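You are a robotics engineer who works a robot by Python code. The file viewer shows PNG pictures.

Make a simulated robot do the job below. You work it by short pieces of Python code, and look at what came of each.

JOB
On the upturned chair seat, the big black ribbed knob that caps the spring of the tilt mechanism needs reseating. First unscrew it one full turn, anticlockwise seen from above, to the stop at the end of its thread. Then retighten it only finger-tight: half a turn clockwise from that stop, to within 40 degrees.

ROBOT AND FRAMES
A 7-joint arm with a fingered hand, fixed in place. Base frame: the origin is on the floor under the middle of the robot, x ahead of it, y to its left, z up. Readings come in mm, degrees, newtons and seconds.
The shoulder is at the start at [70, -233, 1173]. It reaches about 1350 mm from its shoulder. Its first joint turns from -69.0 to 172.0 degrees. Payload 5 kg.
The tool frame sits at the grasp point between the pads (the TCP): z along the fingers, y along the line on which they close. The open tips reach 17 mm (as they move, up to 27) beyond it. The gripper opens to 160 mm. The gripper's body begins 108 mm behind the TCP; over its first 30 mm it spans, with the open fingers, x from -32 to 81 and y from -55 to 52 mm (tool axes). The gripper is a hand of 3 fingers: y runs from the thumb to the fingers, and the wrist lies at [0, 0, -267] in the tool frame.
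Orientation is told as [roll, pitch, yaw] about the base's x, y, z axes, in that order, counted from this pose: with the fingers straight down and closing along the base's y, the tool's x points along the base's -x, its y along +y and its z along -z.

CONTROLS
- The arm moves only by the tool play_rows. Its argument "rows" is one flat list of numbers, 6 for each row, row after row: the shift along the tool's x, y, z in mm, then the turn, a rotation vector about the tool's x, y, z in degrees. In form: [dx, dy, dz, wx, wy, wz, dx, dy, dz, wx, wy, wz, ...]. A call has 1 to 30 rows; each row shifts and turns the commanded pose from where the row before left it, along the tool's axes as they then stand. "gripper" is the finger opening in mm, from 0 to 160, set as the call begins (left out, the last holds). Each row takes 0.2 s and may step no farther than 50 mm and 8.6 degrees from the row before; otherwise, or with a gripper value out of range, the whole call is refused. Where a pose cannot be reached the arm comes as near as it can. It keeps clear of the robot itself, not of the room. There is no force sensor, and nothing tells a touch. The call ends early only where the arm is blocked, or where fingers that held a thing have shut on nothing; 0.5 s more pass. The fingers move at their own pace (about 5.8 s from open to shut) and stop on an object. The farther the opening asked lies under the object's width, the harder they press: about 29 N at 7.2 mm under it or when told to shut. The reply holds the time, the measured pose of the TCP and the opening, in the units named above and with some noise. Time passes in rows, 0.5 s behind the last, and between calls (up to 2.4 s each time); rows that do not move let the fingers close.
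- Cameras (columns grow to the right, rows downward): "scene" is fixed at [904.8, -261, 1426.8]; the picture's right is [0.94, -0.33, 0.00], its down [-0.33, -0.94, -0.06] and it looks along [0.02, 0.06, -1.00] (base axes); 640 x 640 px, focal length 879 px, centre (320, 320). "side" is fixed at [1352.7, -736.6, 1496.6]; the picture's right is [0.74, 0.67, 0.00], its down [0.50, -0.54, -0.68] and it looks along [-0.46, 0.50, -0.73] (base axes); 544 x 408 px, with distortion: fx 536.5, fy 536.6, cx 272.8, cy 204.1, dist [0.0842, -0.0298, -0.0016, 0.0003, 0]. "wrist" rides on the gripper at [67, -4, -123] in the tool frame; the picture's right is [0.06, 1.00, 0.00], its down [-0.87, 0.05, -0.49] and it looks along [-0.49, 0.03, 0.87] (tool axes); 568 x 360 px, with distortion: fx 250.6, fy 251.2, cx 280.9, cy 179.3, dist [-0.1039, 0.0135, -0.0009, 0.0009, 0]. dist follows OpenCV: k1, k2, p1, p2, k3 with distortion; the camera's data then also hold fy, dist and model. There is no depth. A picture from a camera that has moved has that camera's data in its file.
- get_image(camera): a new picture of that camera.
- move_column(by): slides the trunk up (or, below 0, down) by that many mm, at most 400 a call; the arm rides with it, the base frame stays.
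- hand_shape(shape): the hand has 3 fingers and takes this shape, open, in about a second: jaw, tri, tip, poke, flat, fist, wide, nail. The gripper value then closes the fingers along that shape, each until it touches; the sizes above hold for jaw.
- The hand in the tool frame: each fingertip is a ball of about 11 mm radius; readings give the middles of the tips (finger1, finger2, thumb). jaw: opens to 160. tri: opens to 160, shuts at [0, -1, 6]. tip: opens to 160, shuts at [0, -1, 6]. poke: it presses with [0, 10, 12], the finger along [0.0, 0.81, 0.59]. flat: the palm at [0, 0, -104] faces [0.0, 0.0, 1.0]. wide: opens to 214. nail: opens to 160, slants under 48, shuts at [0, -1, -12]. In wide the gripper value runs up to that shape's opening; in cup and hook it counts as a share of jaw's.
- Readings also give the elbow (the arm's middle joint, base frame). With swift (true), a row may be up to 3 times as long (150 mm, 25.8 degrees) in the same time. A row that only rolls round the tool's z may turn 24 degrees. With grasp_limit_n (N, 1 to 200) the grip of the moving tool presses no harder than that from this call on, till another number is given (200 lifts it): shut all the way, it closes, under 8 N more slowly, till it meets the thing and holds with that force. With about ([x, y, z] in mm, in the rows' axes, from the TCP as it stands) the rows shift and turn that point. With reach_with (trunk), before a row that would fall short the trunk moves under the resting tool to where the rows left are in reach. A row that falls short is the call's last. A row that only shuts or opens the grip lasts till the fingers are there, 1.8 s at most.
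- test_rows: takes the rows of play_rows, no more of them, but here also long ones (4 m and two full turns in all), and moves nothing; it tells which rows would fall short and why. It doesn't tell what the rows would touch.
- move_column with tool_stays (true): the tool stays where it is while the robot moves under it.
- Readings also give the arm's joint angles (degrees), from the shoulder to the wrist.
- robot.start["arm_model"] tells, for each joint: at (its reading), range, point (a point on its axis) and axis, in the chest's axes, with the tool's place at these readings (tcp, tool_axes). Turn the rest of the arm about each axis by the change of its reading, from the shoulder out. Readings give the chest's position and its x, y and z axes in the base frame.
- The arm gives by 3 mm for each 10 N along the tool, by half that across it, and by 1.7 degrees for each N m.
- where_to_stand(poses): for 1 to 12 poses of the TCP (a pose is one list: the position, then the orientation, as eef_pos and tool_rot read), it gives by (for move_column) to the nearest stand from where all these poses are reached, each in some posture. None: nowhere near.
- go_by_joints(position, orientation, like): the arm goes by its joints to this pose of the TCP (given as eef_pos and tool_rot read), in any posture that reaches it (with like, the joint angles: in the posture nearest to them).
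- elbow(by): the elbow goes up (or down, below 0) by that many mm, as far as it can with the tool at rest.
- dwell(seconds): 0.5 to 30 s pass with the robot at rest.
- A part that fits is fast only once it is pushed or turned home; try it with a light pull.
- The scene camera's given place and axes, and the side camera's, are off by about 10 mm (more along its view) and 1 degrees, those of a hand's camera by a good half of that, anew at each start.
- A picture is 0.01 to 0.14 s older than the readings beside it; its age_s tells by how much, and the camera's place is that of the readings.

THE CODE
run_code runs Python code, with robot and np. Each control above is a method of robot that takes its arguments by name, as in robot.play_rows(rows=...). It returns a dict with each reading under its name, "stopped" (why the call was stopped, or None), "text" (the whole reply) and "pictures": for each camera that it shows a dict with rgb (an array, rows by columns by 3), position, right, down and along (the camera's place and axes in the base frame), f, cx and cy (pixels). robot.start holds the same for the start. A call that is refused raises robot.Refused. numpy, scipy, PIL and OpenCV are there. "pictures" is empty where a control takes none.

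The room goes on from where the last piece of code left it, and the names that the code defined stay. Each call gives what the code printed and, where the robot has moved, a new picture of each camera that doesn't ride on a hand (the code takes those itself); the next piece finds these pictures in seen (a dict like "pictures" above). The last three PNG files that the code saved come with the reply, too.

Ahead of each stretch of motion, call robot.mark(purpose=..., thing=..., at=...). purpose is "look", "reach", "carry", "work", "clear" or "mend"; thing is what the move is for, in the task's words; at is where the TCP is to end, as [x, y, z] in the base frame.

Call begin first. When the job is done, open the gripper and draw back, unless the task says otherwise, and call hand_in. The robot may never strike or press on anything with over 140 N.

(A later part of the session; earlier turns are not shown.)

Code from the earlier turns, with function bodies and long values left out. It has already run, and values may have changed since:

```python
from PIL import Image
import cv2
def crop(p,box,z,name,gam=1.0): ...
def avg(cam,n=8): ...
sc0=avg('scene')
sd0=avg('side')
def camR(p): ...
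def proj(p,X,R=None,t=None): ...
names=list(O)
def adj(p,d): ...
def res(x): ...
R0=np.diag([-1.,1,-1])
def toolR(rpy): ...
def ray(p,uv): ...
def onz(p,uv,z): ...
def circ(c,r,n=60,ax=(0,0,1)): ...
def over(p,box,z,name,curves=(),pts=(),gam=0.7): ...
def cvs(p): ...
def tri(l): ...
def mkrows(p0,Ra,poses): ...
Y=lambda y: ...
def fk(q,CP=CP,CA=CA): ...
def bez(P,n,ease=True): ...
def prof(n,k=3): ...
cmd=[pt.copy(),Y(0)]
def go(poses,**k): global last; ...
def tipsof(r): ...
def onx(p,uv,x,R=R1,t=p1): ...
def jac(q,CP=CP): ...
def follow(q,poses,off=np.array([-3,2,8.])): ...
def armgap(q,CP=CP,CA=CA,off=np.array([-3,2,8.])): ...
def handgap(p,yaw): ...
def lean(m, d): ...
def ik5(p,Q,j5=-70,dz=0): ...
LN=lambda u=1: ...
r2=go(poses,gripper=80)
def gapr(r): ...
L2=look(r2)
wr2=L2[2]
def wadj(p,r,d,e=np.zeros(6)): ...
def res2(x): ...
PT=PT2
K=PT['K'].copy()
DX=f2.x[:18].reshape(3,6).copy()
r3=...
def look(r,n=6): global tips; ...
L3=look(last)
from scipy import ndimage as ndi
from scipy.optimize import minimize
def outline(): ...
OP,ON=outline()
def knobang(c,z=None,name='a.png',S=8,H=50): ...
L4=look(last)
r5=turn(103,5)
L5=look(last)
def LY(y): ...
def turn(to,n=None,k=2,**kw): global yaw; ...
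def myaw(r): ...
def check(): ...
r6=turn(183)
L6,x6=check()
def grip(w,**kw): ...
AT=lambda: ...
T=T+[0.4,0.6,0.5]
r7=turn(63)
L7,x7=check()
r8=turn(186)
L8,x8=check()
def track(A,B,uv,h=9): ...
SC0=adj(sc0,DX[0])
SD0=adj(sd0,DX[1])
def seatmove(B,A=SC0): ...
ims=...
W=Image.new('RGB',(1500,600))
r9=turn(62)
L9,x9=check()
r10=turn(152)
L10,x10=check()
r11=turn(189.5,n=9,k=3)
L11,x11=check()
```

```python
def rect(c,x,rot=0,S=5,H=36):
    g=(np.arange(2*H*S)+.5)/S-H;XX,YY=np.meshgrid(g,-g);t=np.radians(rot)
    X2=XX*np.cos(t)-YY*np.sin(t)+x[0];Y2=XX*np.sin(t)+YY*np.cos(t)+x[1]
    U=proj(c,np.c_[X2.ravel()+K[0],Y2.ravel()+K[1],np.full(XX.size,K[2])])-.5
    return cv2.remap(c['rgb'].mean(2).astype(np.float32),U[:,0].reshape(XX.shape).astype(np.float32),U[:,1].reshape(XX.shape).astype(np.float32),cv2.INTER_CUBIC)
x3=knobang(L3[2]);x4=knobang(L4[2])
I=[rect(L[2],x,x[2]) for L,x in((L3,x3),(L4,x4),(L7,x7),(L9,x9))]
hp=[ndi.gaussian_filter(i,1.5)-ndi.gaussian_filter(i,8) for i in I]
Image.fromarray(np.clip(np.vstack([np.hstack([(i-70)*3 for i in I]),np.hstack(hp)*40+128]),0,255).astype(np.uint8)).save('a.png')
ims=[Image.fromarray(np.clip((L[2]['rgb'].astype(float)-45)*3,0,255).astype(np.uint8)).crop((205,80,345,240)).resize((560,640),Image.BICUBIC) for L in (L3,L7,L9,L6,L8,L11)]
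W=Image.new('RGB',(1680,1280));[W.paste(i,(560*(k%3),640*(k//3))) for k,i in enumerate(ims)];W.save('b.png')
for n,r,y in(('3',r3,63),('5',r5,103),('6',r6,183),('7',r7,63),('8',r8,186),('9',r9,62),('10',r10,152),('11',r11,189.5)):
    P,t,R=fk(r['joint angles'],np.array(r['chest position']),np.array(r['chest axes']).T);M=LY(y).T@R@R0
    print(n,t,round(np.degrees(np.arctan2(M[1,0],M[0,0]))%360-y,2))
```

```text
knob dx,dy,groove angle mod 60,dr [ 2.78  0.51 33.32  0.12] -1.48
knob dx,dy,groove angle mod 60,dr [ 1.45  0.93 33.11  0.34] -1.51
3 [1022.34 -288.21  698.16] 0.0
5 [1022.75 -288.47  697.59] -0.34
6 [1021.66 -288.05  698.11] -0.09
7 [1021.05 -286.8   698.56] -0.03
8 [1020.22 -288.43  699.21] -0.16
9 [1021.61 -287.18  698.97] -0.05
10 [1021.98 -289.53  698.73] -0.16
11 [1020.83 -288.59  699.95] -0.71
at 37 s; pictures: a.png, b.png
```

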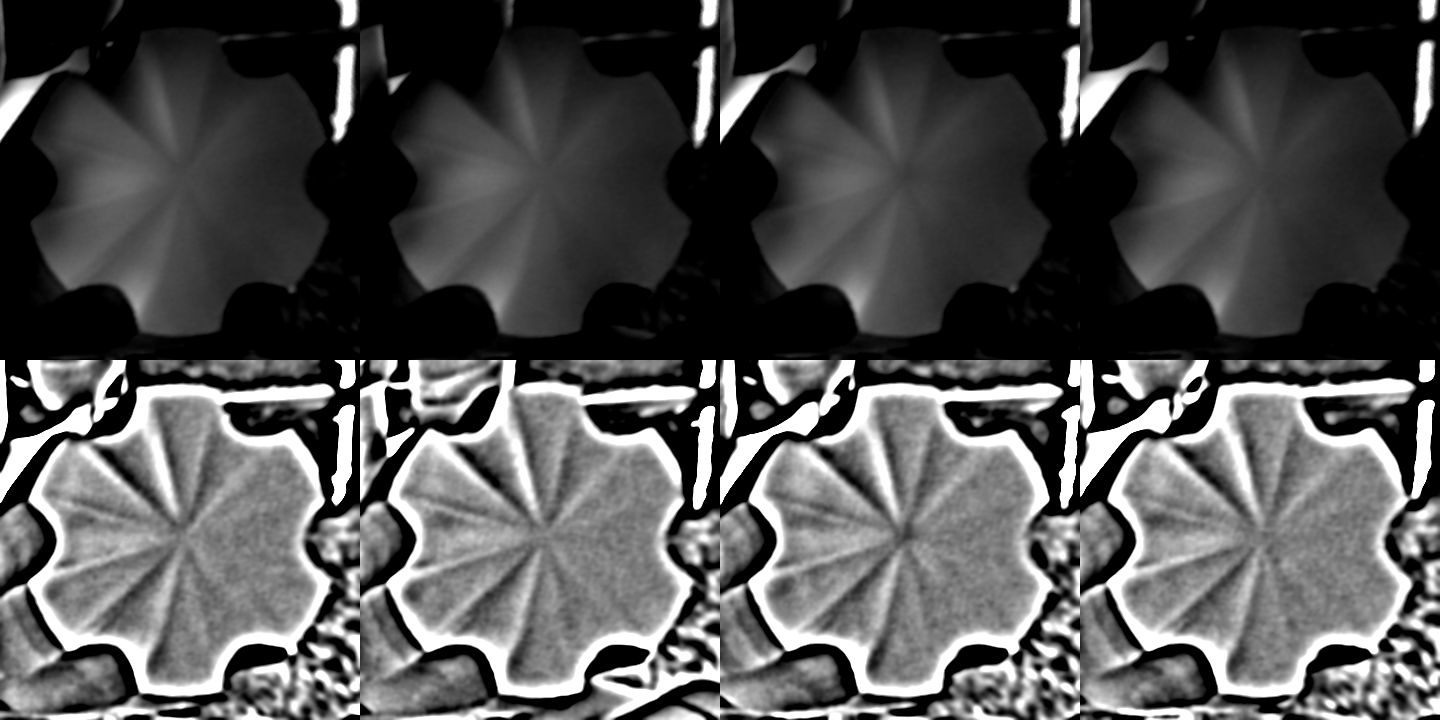

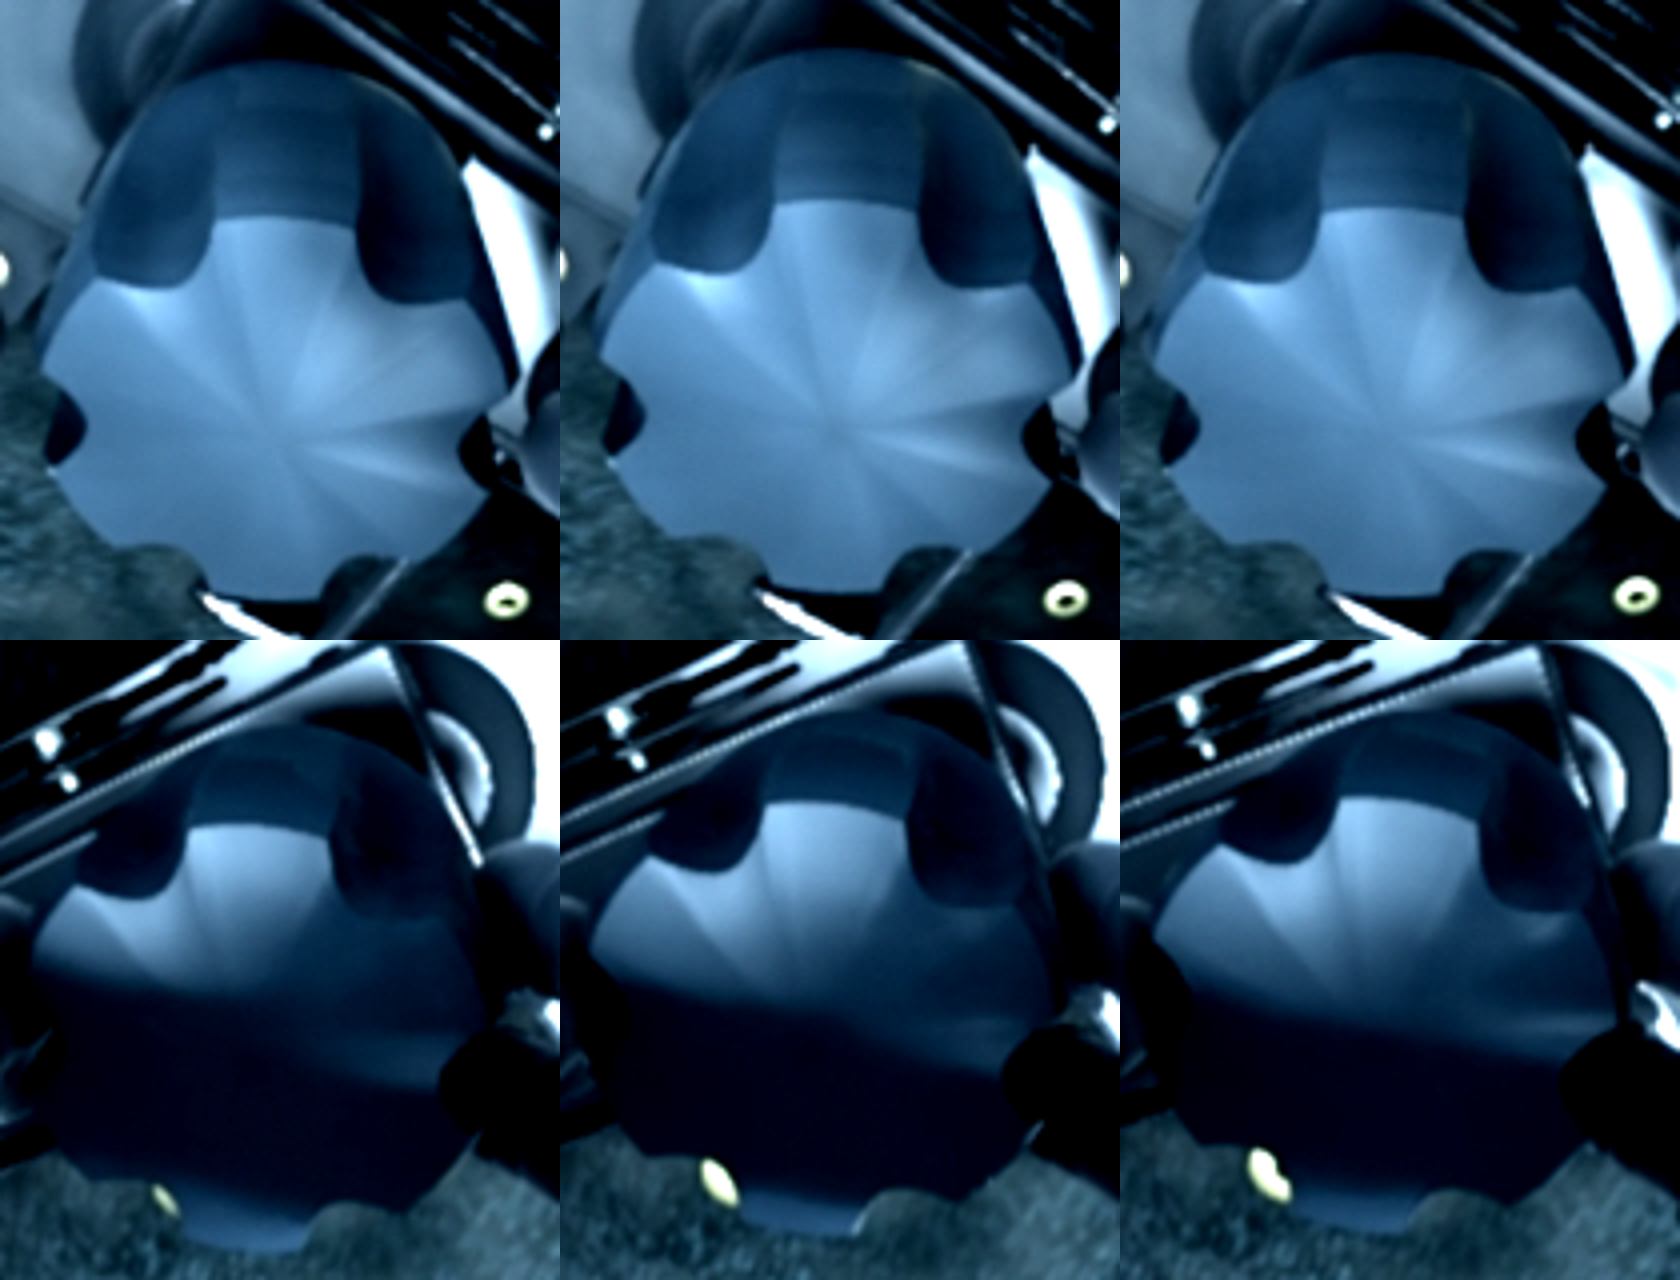

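```python
def resid(c,x):
    g=c['rgb'].mean(2).astype(float);t=np.radians(x[2]);R=np.array([[np.cos(t),-np.sin(t)],[np.sin(t),np.cos(t)]])
    P=OP@R.T*(1+x[3]/31)+x[:2];N=ON@R.T;ss=np.linspace(-2,2,81);o=[];w=[]
    for p,n in zip(P,N):
        U=proj(c,np.c_[p+ss[:,None]*n+K[:2],np.full(81,K[2])])-.5
        v=np.abs(ndi.gaussian_filter1d(ndi.map_coordinates(g,[U[:,1],U[:,0]],order=3,prefilter=False),5,order=1,mode='nearest'));i=v.argmax();o.append(ss[i]);w.append(v[i]*20)
    o=np.array(o);w=np.array(w);o[(w<3)|(abs(o)>1.2)]=np.nan;return o
xs0=knobang(SC0);x5=knobang(L5[2]);w2=wadj(wr2,r2,DX[2]);x2=knobang(w2)
sets={'sc0':(SC0,xs0),'2':(w2,x2),'3':(L3[2],x3),'4':(L4[2],x4),'5':(L5[2],x5),'6':(L6[2],x6),'7':(L7[2],x7),'8':(L8[2],x8),'9':(L9[2],x9),'10':(L10[2],x10),'11':(L11[2],x11)}
RS={k:resid(*v).reshape(6,20) for k,v in sets.items()}
mean=np.nanmean(np.array(list(RS.values())),axis=(0,1))
def clean(o):
    o=o-mean;o=o[:,:13].copy();A=ON[:13]
    for k in range(6):
        m=np.isfinite(o[k])
        if m.sum()>5:o[k]-=A@np.linalg.lstsq(A[m],o[k][m],rcond=None)[0]
        else:o[k]=np.nan
    return o
ref=np.nanmean([clean(RS[k]) for k in('sc0','2','3','4')],0)
def absang(o,x):
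    o=clean(o);out={}
    for k in range(6):
        a=np.roll(ref,k,0);m=np.isfinite(a+o);out[int(round((x[2]+60*k-33.2)%360))]=round(float(np.corrcoef(a[m],o[m])[0,1]),2)
    return max(out,key=out.get),out
for k in RS:print(k,absang(RS[k],sets[k][1]))
import os;os.remove('a.png')
```

```text
knob dx,dy,groove angle mod 60,dr [ 0.18  0.28 33.33 -0.25] -3.06
knob dx,dy,groove angle mod 60,dr [ 2.26  0.08 12.85 -0.2 ] -1.5
knob dx,dy,groove angle mod 60,dr [ 1.33  2.07 33.34  0.44] -1.46
sc0 (0, {0: 0.48, 60: -0.14, 120: -0.08, 180: 0.26, 240: -0.23, 300: 0.17})
2 (0, {0: 0.67, 60: 0.06, 120: 0.12, 180: -0.09, 240: 0.19, 300: -0.04})
3 (0, {0: 0.3, 60: -0.14, 120: 0.03, 180: -0.02, 240: 0.08, 300: -0.08})
4 (360, {360: 0.58, 60: 0.11, 120: 0.08, 180: -0.16, 240: -0.04, 300: -0.15})
5 (40, {340: -0.36, 40: 0.1, 100: -0.03, 160: 0.04, 220: -0.13, 280: -0.09})
6 (120, {0: -0.29, 60: -0.12, 120: -0.05, 180: -0.1, 240: -0.11, 300: -0.22})
7 (0, {0: 0.13, 60: -0.0, 120: -0.12, 180: -0.1, 240: -0.36, 300: -0.09})
8 (61, {1: -0.14, 61: 0.14, 121: 0.02, 181: 0.12, 241: 0.08, 301: -0.05})
9 (1, {1: 0.24, 61: 0.13, 121: 0.12, 181: -0.24, 241: 0.07, 301: -0.05})
10 (90, {330: 0.03, 30: -0.09, 90: 0.16, 150: 0.08, 210: -0.02, 270: -0.27})
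11 (121, {1: 0.17, 61: 0.1, 121: 0.38, 181: 0.0, 241: 0.03, 301: -0.16})
at 37 s; pictures: none, as the robot has not moved
```

```python
T=T+[0.5,0.2,0]
robot.mark(purpose='work',thing='big black ribbed knob',at=AT())
r12=turn(79,grasp_limit_n=22);L12,x12=check();print(seatmove(L12[0]))
```

```text
clock: 40.5
eef_pos: [1026.3, -289.2, 693.4]
tool_rot: [-2.5, -4.3, 79.9]
grip_width: 56.2
shape: jaw
fingertips: [[15.5, 39.2, 6.1], [-14.7, 38.2, 7.0], [-0.4, -39.3, 4.8]]
joint angles: [88.9, 24.0, -105.6, 48.9, -72.3, 11.4, -52.7]
elbow: [597.9, -426.9, 1147.7]
joints allow a turn about the tool's z of: [230.0, -140.0]
trunk travel left (down, up): [-553.0, 387.0]
chest position: [7.5, -3.6, 1166.8]
chest axes: [[1.0, 0.0001, -0.0063], [-0.0001, 1.0, 0.0034], [0.0063, -0.0034, 1.0]] None
gap (73, 65)
knob dx,dy,groove angle mod 60,dr [ 2.06  2.11 45.64  0.52] -1.5
yaw 79.83558632882998 lag 4.194397006073743
(10, array([-0.03, -0.04,  0.01]), 0.06)
at 40 s; pictures: scene, side, b.png, c.png, a.png
```

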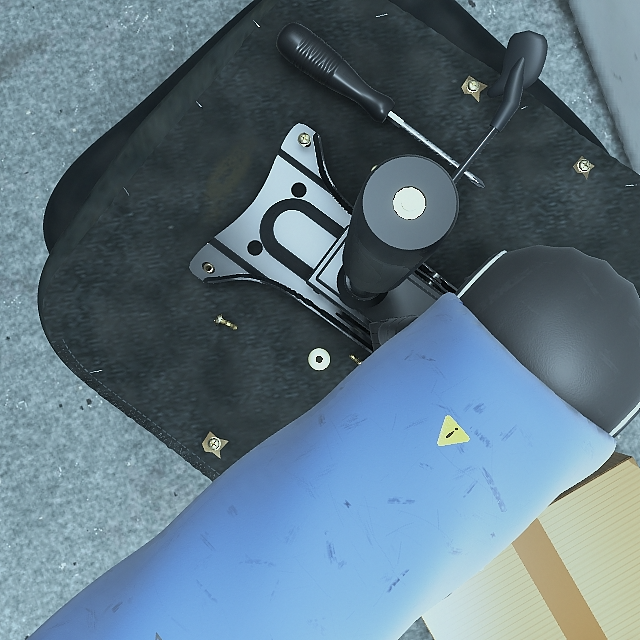

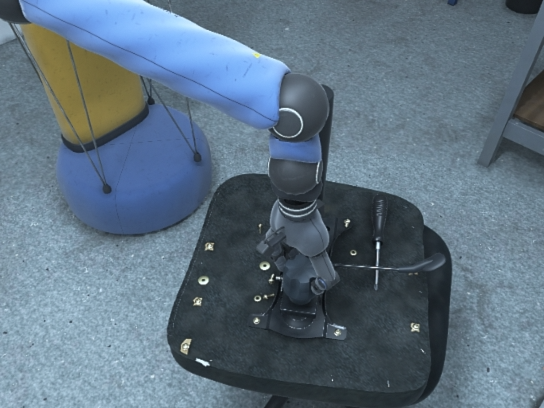

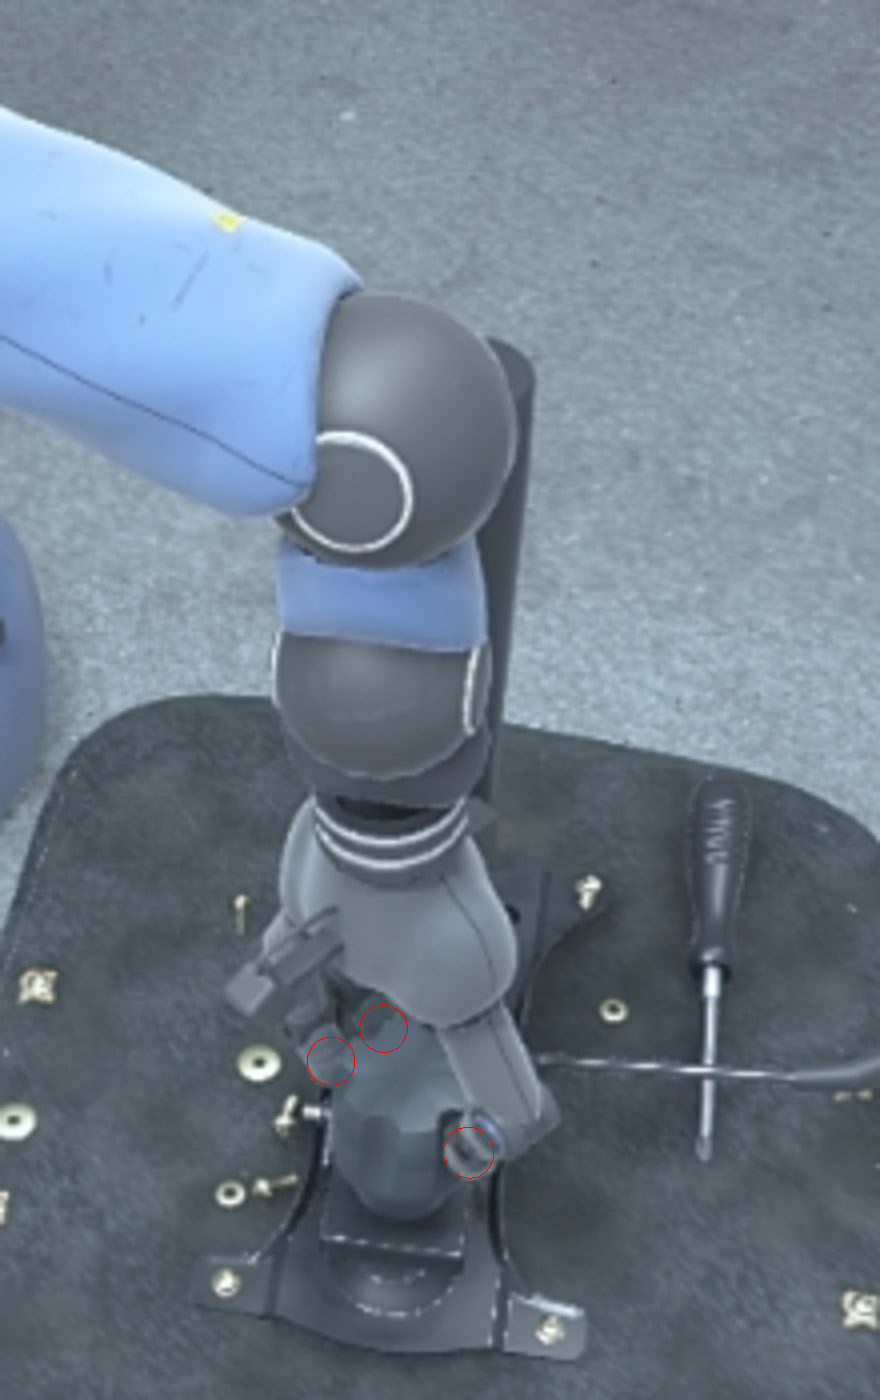

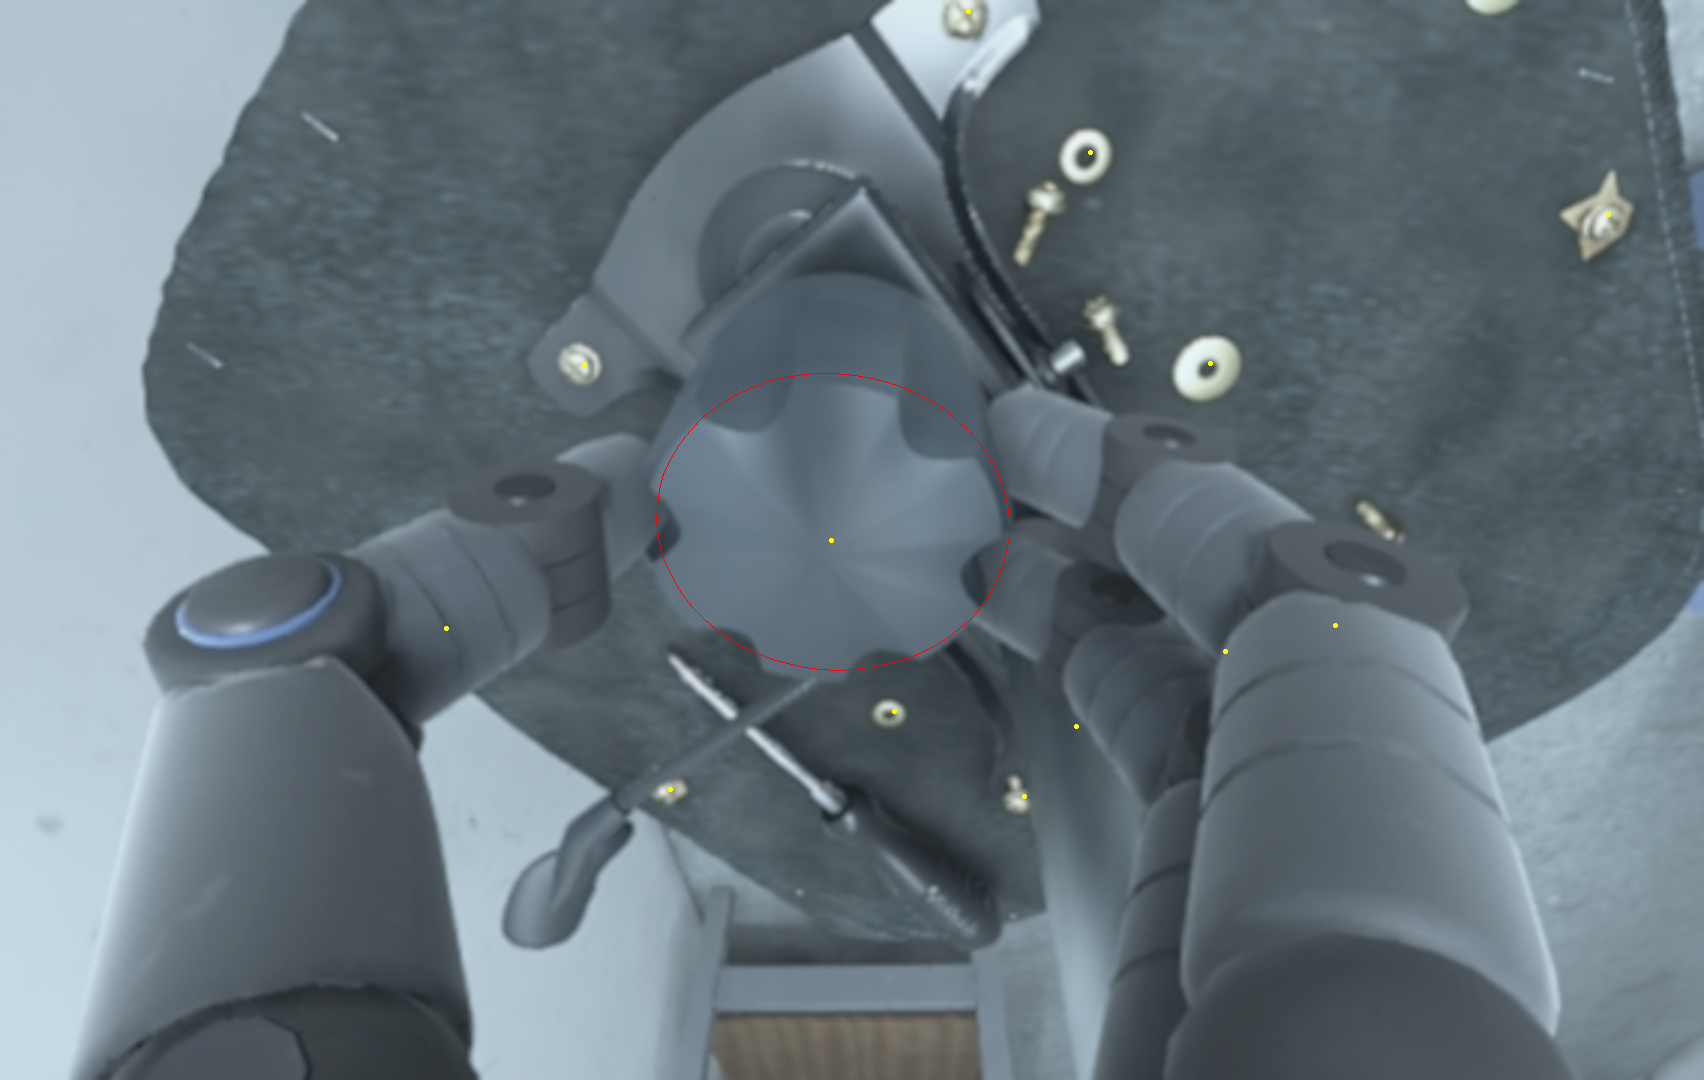

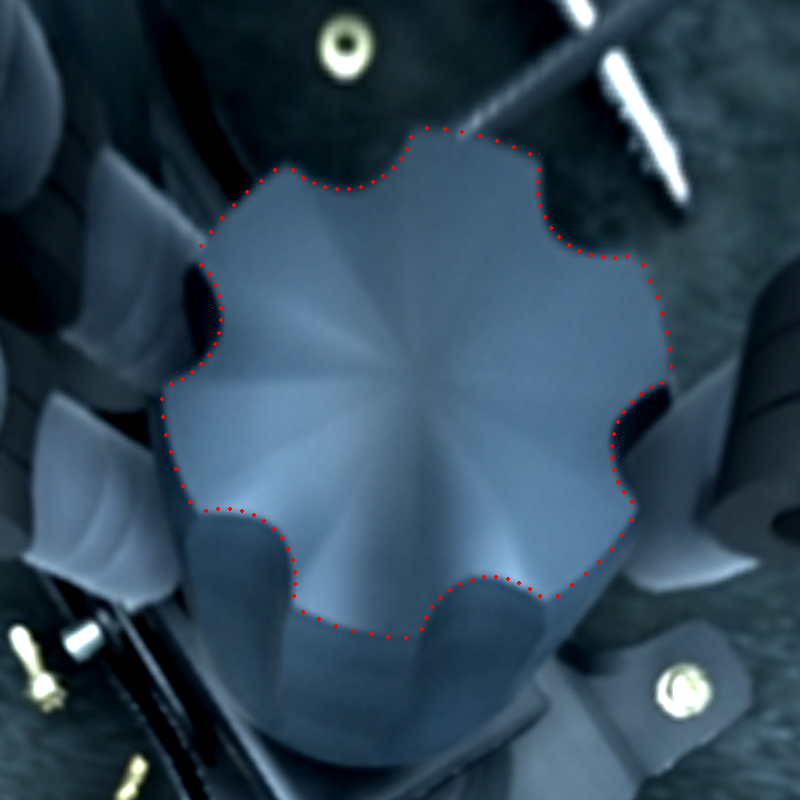

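```python
robot.mark(purpose='clear',thing='big black ribbed knob',at=AT())
grip(80)
assert last['grip_width']>76
robot.mark(purpose='reach',thing='big black ribbed knob',at=AT())
r13=turn(152.5);L13,x13=check();print(seatmove(L13[0]))
```

```text
clock: 41.8
eef_pos: [1026.8, -291.4, 693.2]
tool_rot: [-1.7, -4.5, 79.3]
grip_width: 79.5
shape: jaw
fingertips: [[15.8, 49.7, 5.9], [-15.0, 50.4, 7.4], [0.6, -52.1, 4.1]]
joint angles: [88.8, 23.6, -105.6, 47.9, -72.8, 12.1, -52.9]
elbow: [599.4, -424.2, 1146.4]
joints allow a turn about the tool's z of: [230.0, -140.0]
trunk travel left (down, up): [-553.0, 387.0]
chest position: [7.1, -3.8, 1166.8]
chest axes: [[1.0, -0.0001, -0.0059], [0.0001, 1.0, 0.0036], [0.0059, -0.0036, 1.0]] None
clock: 44.9
eef_pos: [1026.3, -291.8, 693.8]
tool_rot: [-6.5, -0.3, 152.3]
grip_width: 79.5
shape: jaw
fingertips: [[15.8, 49.7, 5.9], [-15.0, 50.4, 7.4], [0.6, -52.1, 4.1]]
joint angles: [94.1, 23.3, -120.7, 52.2, -62.3, 23.6, -118.3]
elbow: [597.7, -423.5, 1185.1]
joints allow a turn about the tool's z of: [310.0, -70.0]
trunk travel left (down, up): [-553.0, 387.0]
chest position: [7.1, -3.9, 1166.8]
chest axes: [[1.0, 0.0, -0.0059], [0.0, 1.0, 0.0037], [0.0059, -0.0037, 1.0]] None
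gap (68, 65)
knob dx,dy,groove angle mod 60,dr [-0.12  2.69 45.81  0.44] -1.04
yaw 152.2942324586765 lag 16.48880012527863
(10, array([-0.1 , -0.04, -0.02]), 0.05)
at 45 s; pictures: scene, side, b.png, c.png, a.png
```

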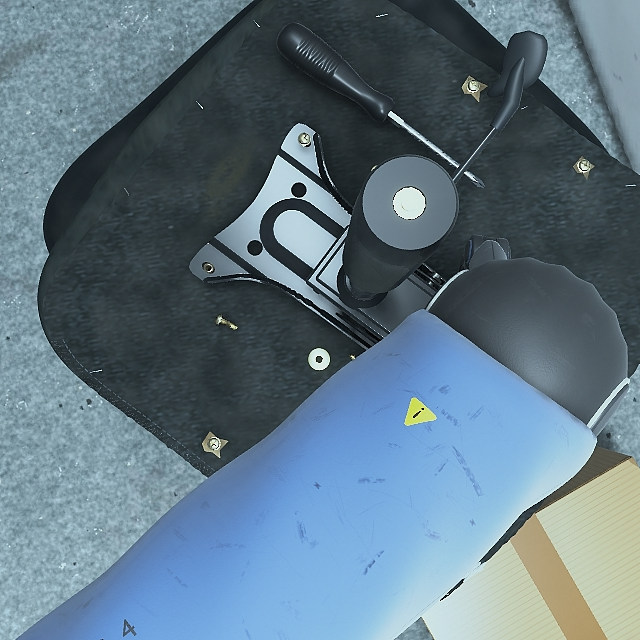

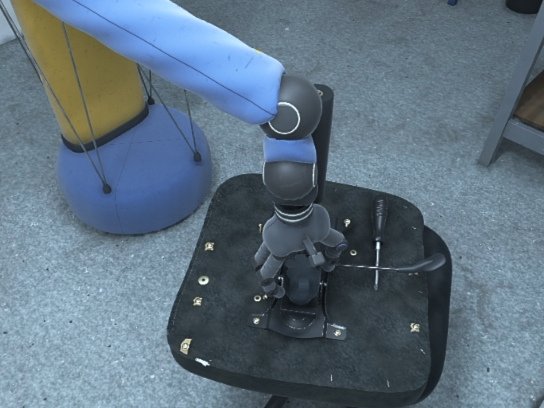

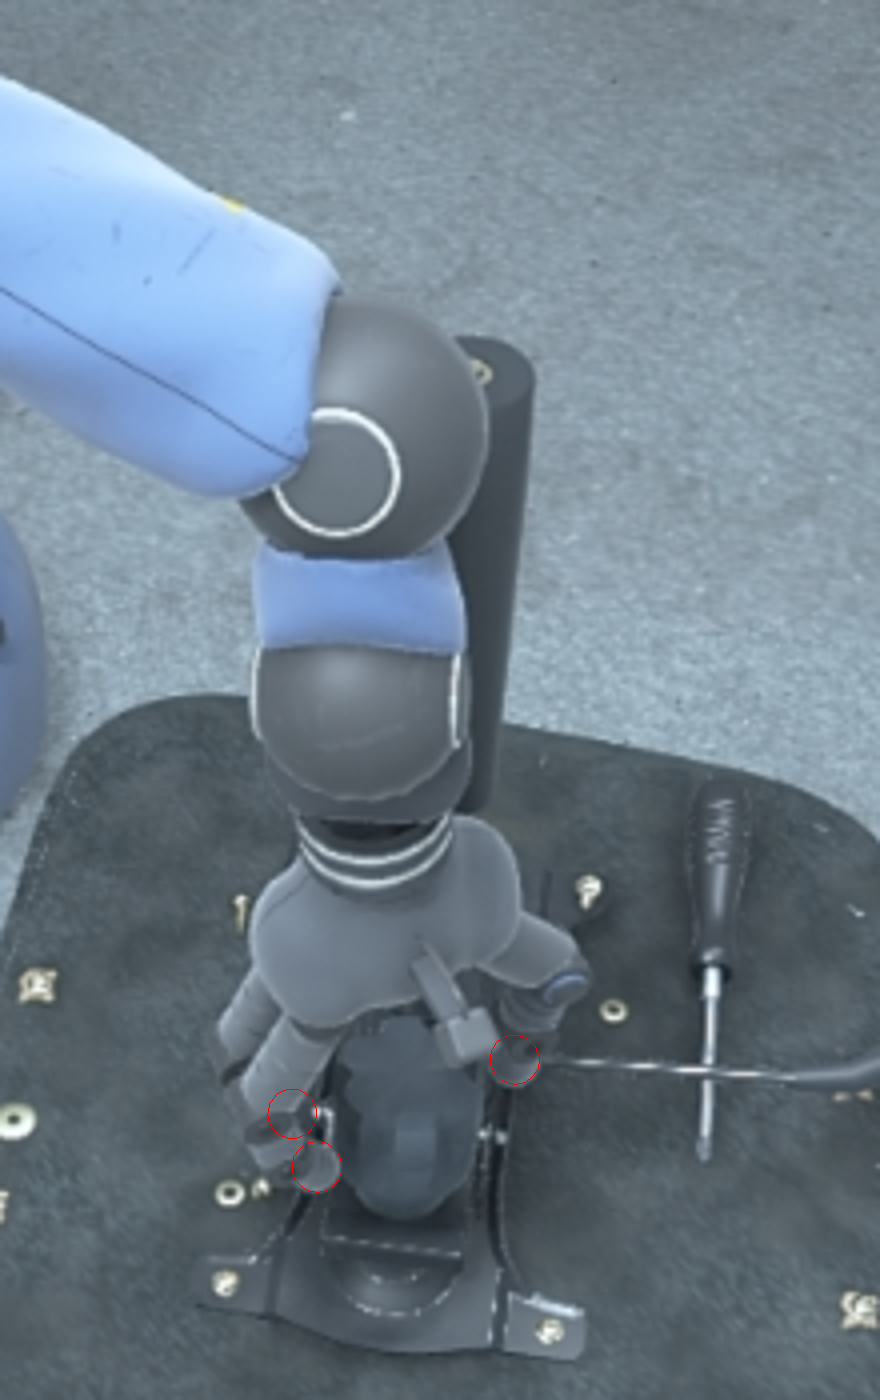

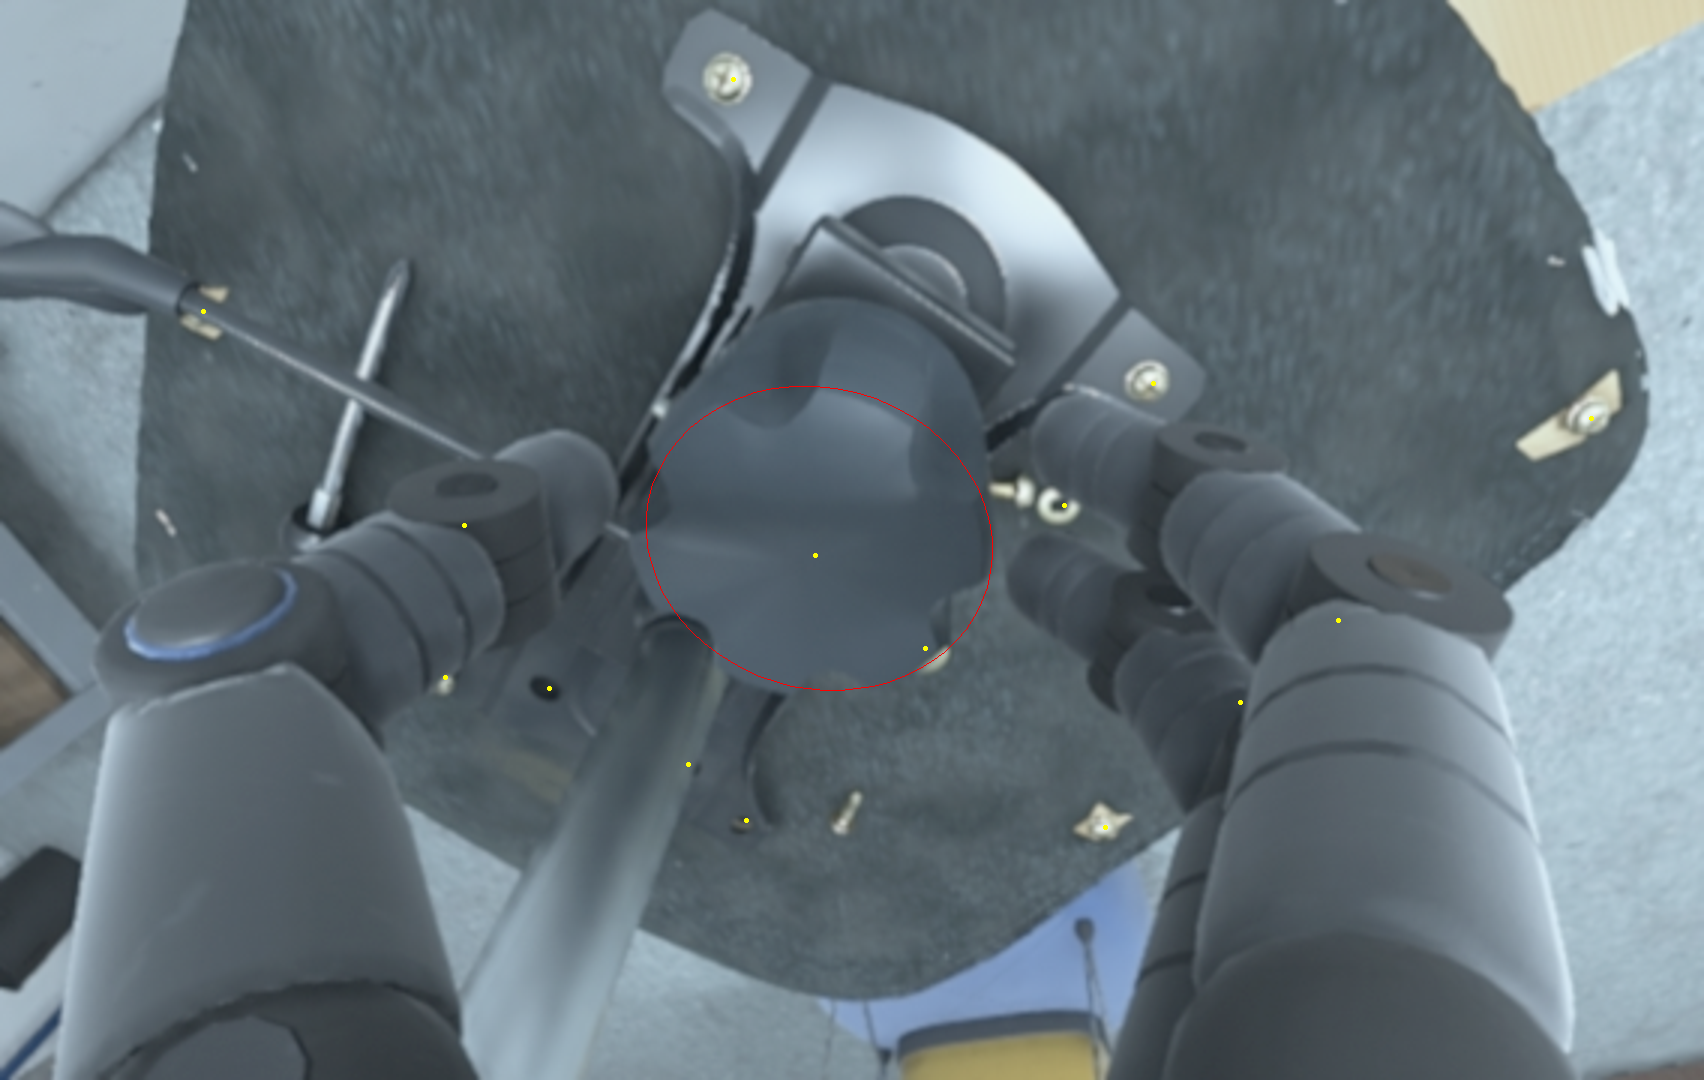

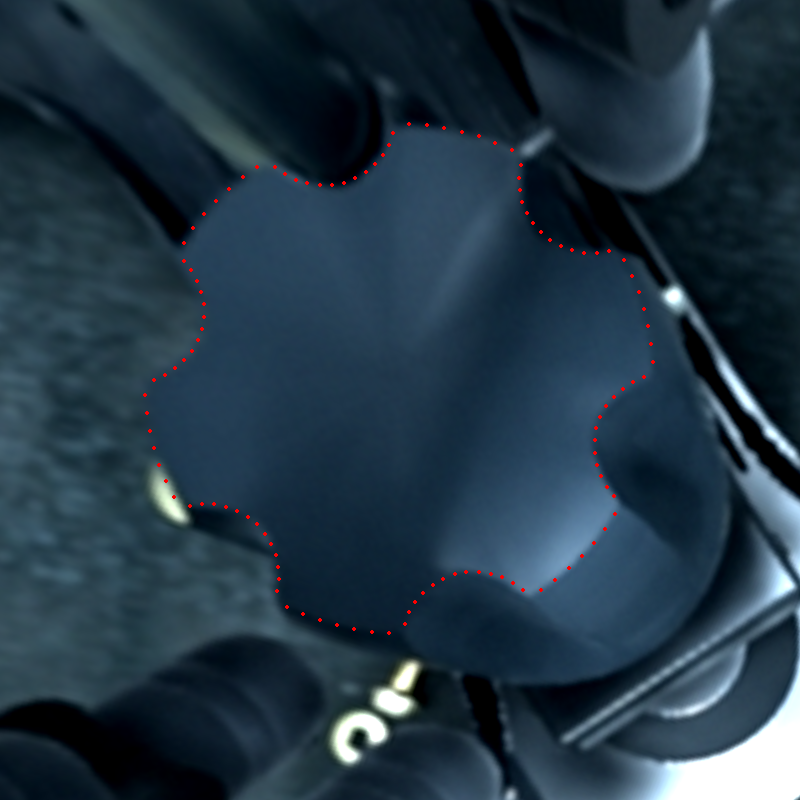

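```python
robot.mark(purpose='work',thing='big black ribbed knob',at=AT())
grip(44)
assert last['grip_width']<62
xg=knobang(wadj(avg('wrist',4),last,DX[2]))
r14=turn(79);L14,x14=check();print(seatmove(L14[0]))
```

```text
clock: 46.0
eef_pos: [1026.8, -290.3, 692.0]
tool_rot: [-6.4, -0.3, 152.3]
grip_width: 57.1
shape: jaw
fingertips: [[15.2, 38.2, 6.2], [-15.3, 40.1, 6.9], [-0.1, -39.6, 4.4]]
joint angles: [94.0, 23.1, -120.8, 51.9, -62.4, 23.7, -118.3]
elbow: [594.4, -423.4, 1183.2]
joints allow a turn about the tool's z of: [310.0, -70.0]
trunk travel left (down, up): [-553.0, 387.0]
chest position: [7.4, -3.7, 1166.8]
chest axes: [[1.0, 0.0002, -0.0062], [-0.0001, 1.0, 0.0035], [0.0062, -0.0035, 1.0]] None
knob dx,dy,groove angle mod 60,dr [ 1.49  3.53 45.66  0.29] -1.04
clock: 48.3
eef_pos: [1025.4, -293.0, 693.7]
tool_rot: [-2.8, -4.5, 79.5]
grip_width: 56.3
shape: jaw
fingertips: [[14.4, 39.8, 7.1], [-15.6, 40.3, 6.5], [-0.2, -38.3, 4.3]]
joint angles: [88.3, 24.5, -103.9, 49.1, -72.6, 9.9, -52.9]
elbow: [596.9, -436.0, 1143.7]
joints allow a turn about the tool's z of: [230.0, -140.0]
trunk travel left (down, up): [-553.0, 387.0]
chest position: [7.0, -4.5, 1166.1]
chest axes: [[1.0, 0.0, -0.0058], [0.0, 1.0, 0.004], [0.0058, -0.004, 1.0]] None
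gap (76, 69)
knob dx,dy,groove angle mod 60,dr [ 2.13  1.54 33.25  0.14] -1.51
yaw 79.43052346923649 lag 16.178726310679664
(9, array([-0.19, -0.09, -0.06]), 0.1)
at 48 s; pictures: scene, side, b.png, c.png, a.png
```

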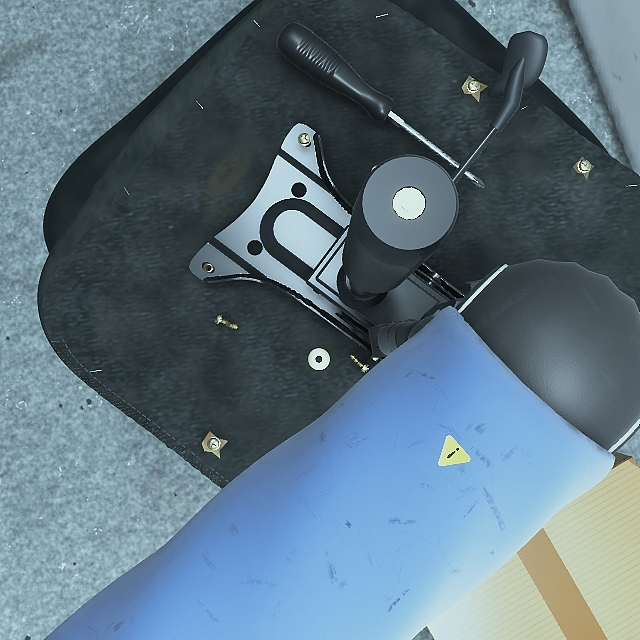

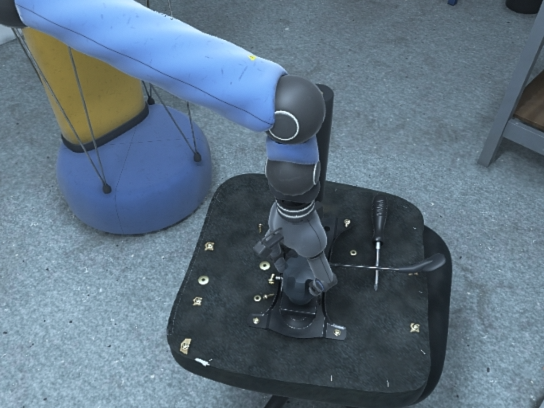

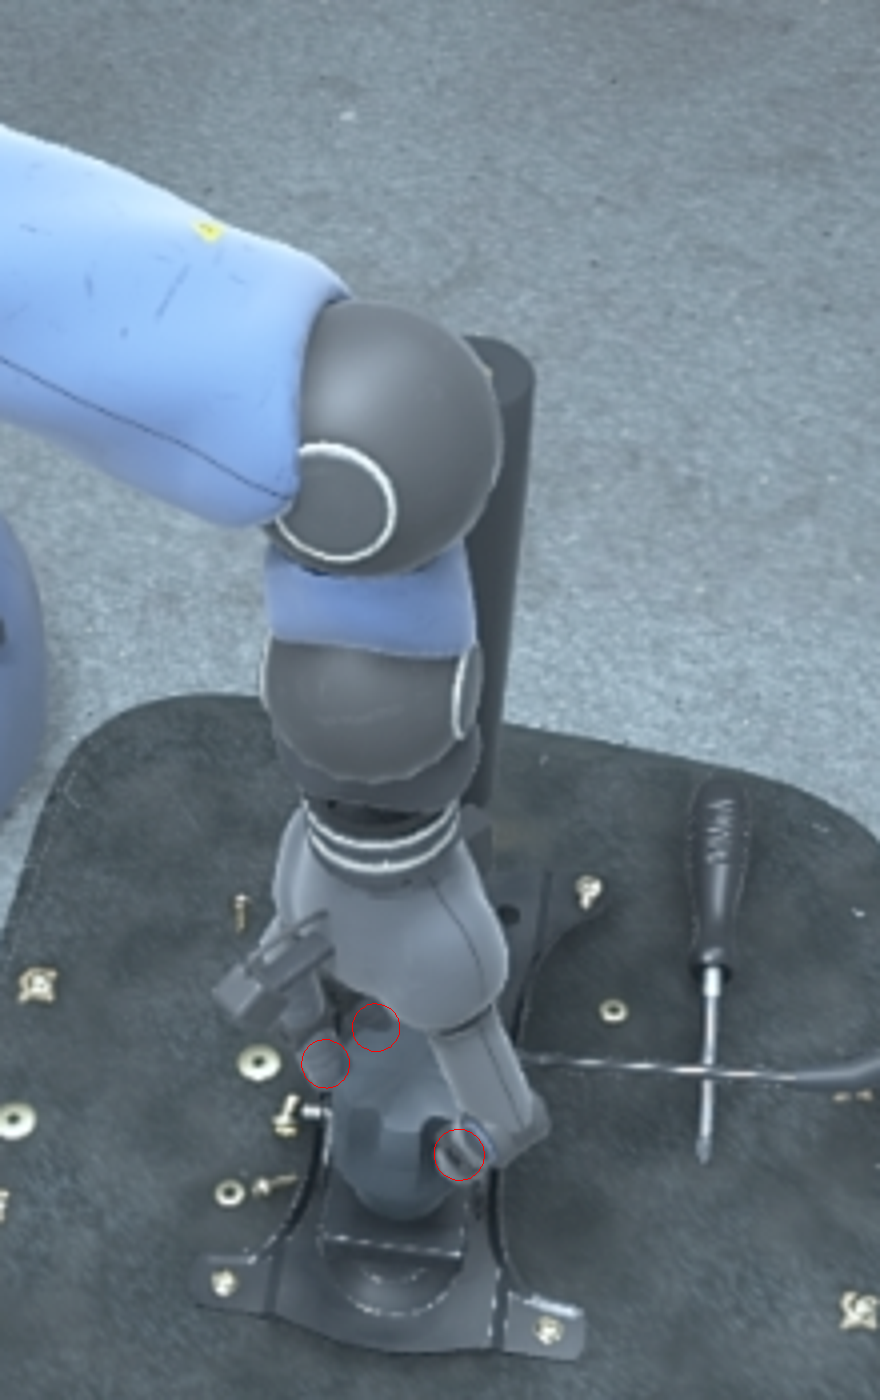

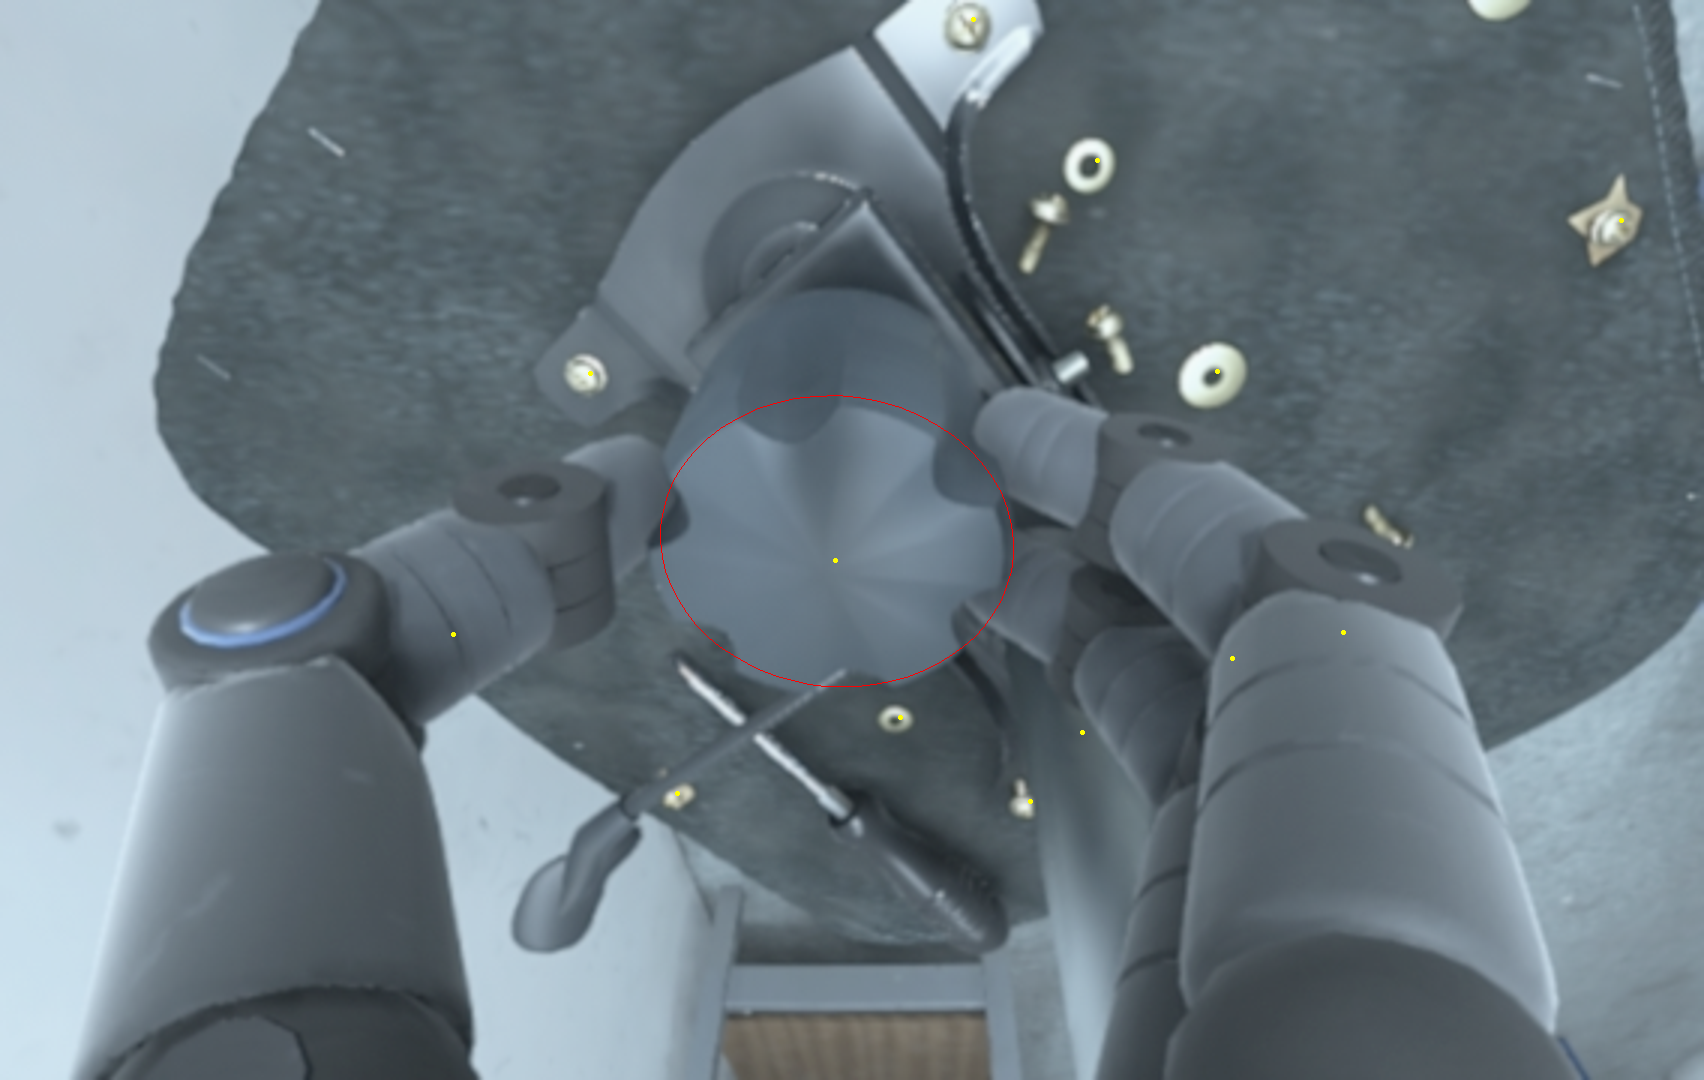

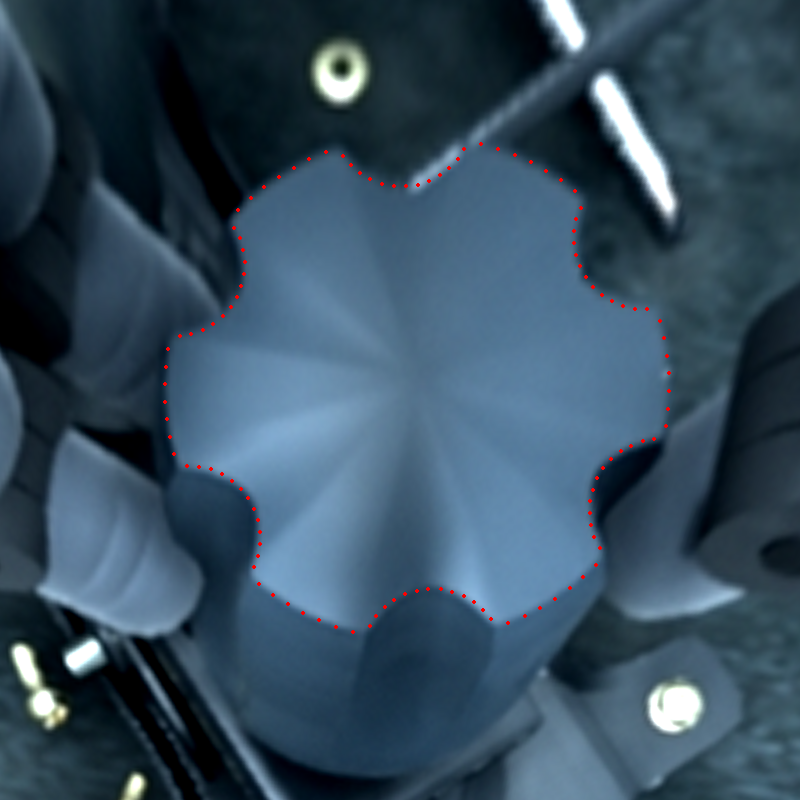

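```python
E=[945,-435,835]
robot.mark(purpose='clear',thing='big black ribbed knob',at=E)
path=bez([T,T+[0,0,80],[1000,-365,805],E],11)
poses=[(q,LY(79)@Y(79)) for q in path]
t=robot.test_rows(rows=mkrows(cmd[0],cmd[1],poses))['text'];print(t)
assert 'every row is in reach' in t
grip(80)
assert last['grip_width']>76
r15=go(poses,gripper=140)
L15=look(last);print(seatmove(L15[0]),seatmove(L15[1],SD0))
knobang(L15[2],name='c.png');knobang(adj(avg('scene',4),DX[0]))
```

```text
every row is in reach
fingertips at the last pose, as now bent (base frame): [[905.0, -441.0, 826.0], [910.0, -412.0, 828.0], [984.0, -442.0, 832.0]]
clock: 49.4
eef_pos: [1026.5, -292.0, 692.8]
tool_rot: [-1.8, -4.7, 79.3]
grip_width: 79.8
shape: jaw
fingertips: [[14.1, 50.9, 7.2], [-15.0, 50.2, 7.5], [0.0, -52.0, 4.9]]
joint angles: [88.2, 23.8, -104.1, 47.7, -73.3, 11.1, -53.5]
elbow: [600.1, -425.7, 1144.2]
joints allow a turn about the tool's z of: [230.0, -140.0]
trunk travel left (down, up): [-553.0, 387.0]
chest position: [7.1, -4.0, 1166.1]
chest axes: [[1.0, 0.0002, -0.0059], [-0.0001, 1.0, 0.0036], [0.0059, -0.0036, 1.0]] None
clock: 52.0
eef_pos: [947.1, -435.6, 835.7]
tool_rot: [-1.9, -4.7, 79.4]
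grip_width: 138.3
shape: jaw
fingertips: [[15.1, 79.9, 6.0], [-14.6, 80.1, 6.0], [-0.2, -81.7, 3.7]]
joint angles: [103.6, 40.2, -114.4, 68.0, -74.7, 17.5, -51.0]
elbow: [510.9, -569.0, 1264.5]
joints allow a turn about the tool's z of: [220.0, -130.0]
trunk travel left (down, up): [-563.0, 377.0]
chest position: [7.0, -4.5, 1172.1]
chest axes: [[1.0, 0.0001, -0.0052], [-0.0001, 1.0, 0.0048], [0.0052, -0.0048, 1.0]] None
(15, array([-0.22, -0.1 , -0.07]), 0.09) (14, array([-0.15, -0.19, -0.05]), 0.16)
knob dx,dy,groove angle mod 60,dr [ 2.38  2.18 32.94  0.4 ] -1.37
knob dx,dy,groove angle mod 60,dr [ 0.06  0.16 33.2  -0.21] -3.02
at 52 s; pictures: scene, side, b.png, c.png, a.png
```

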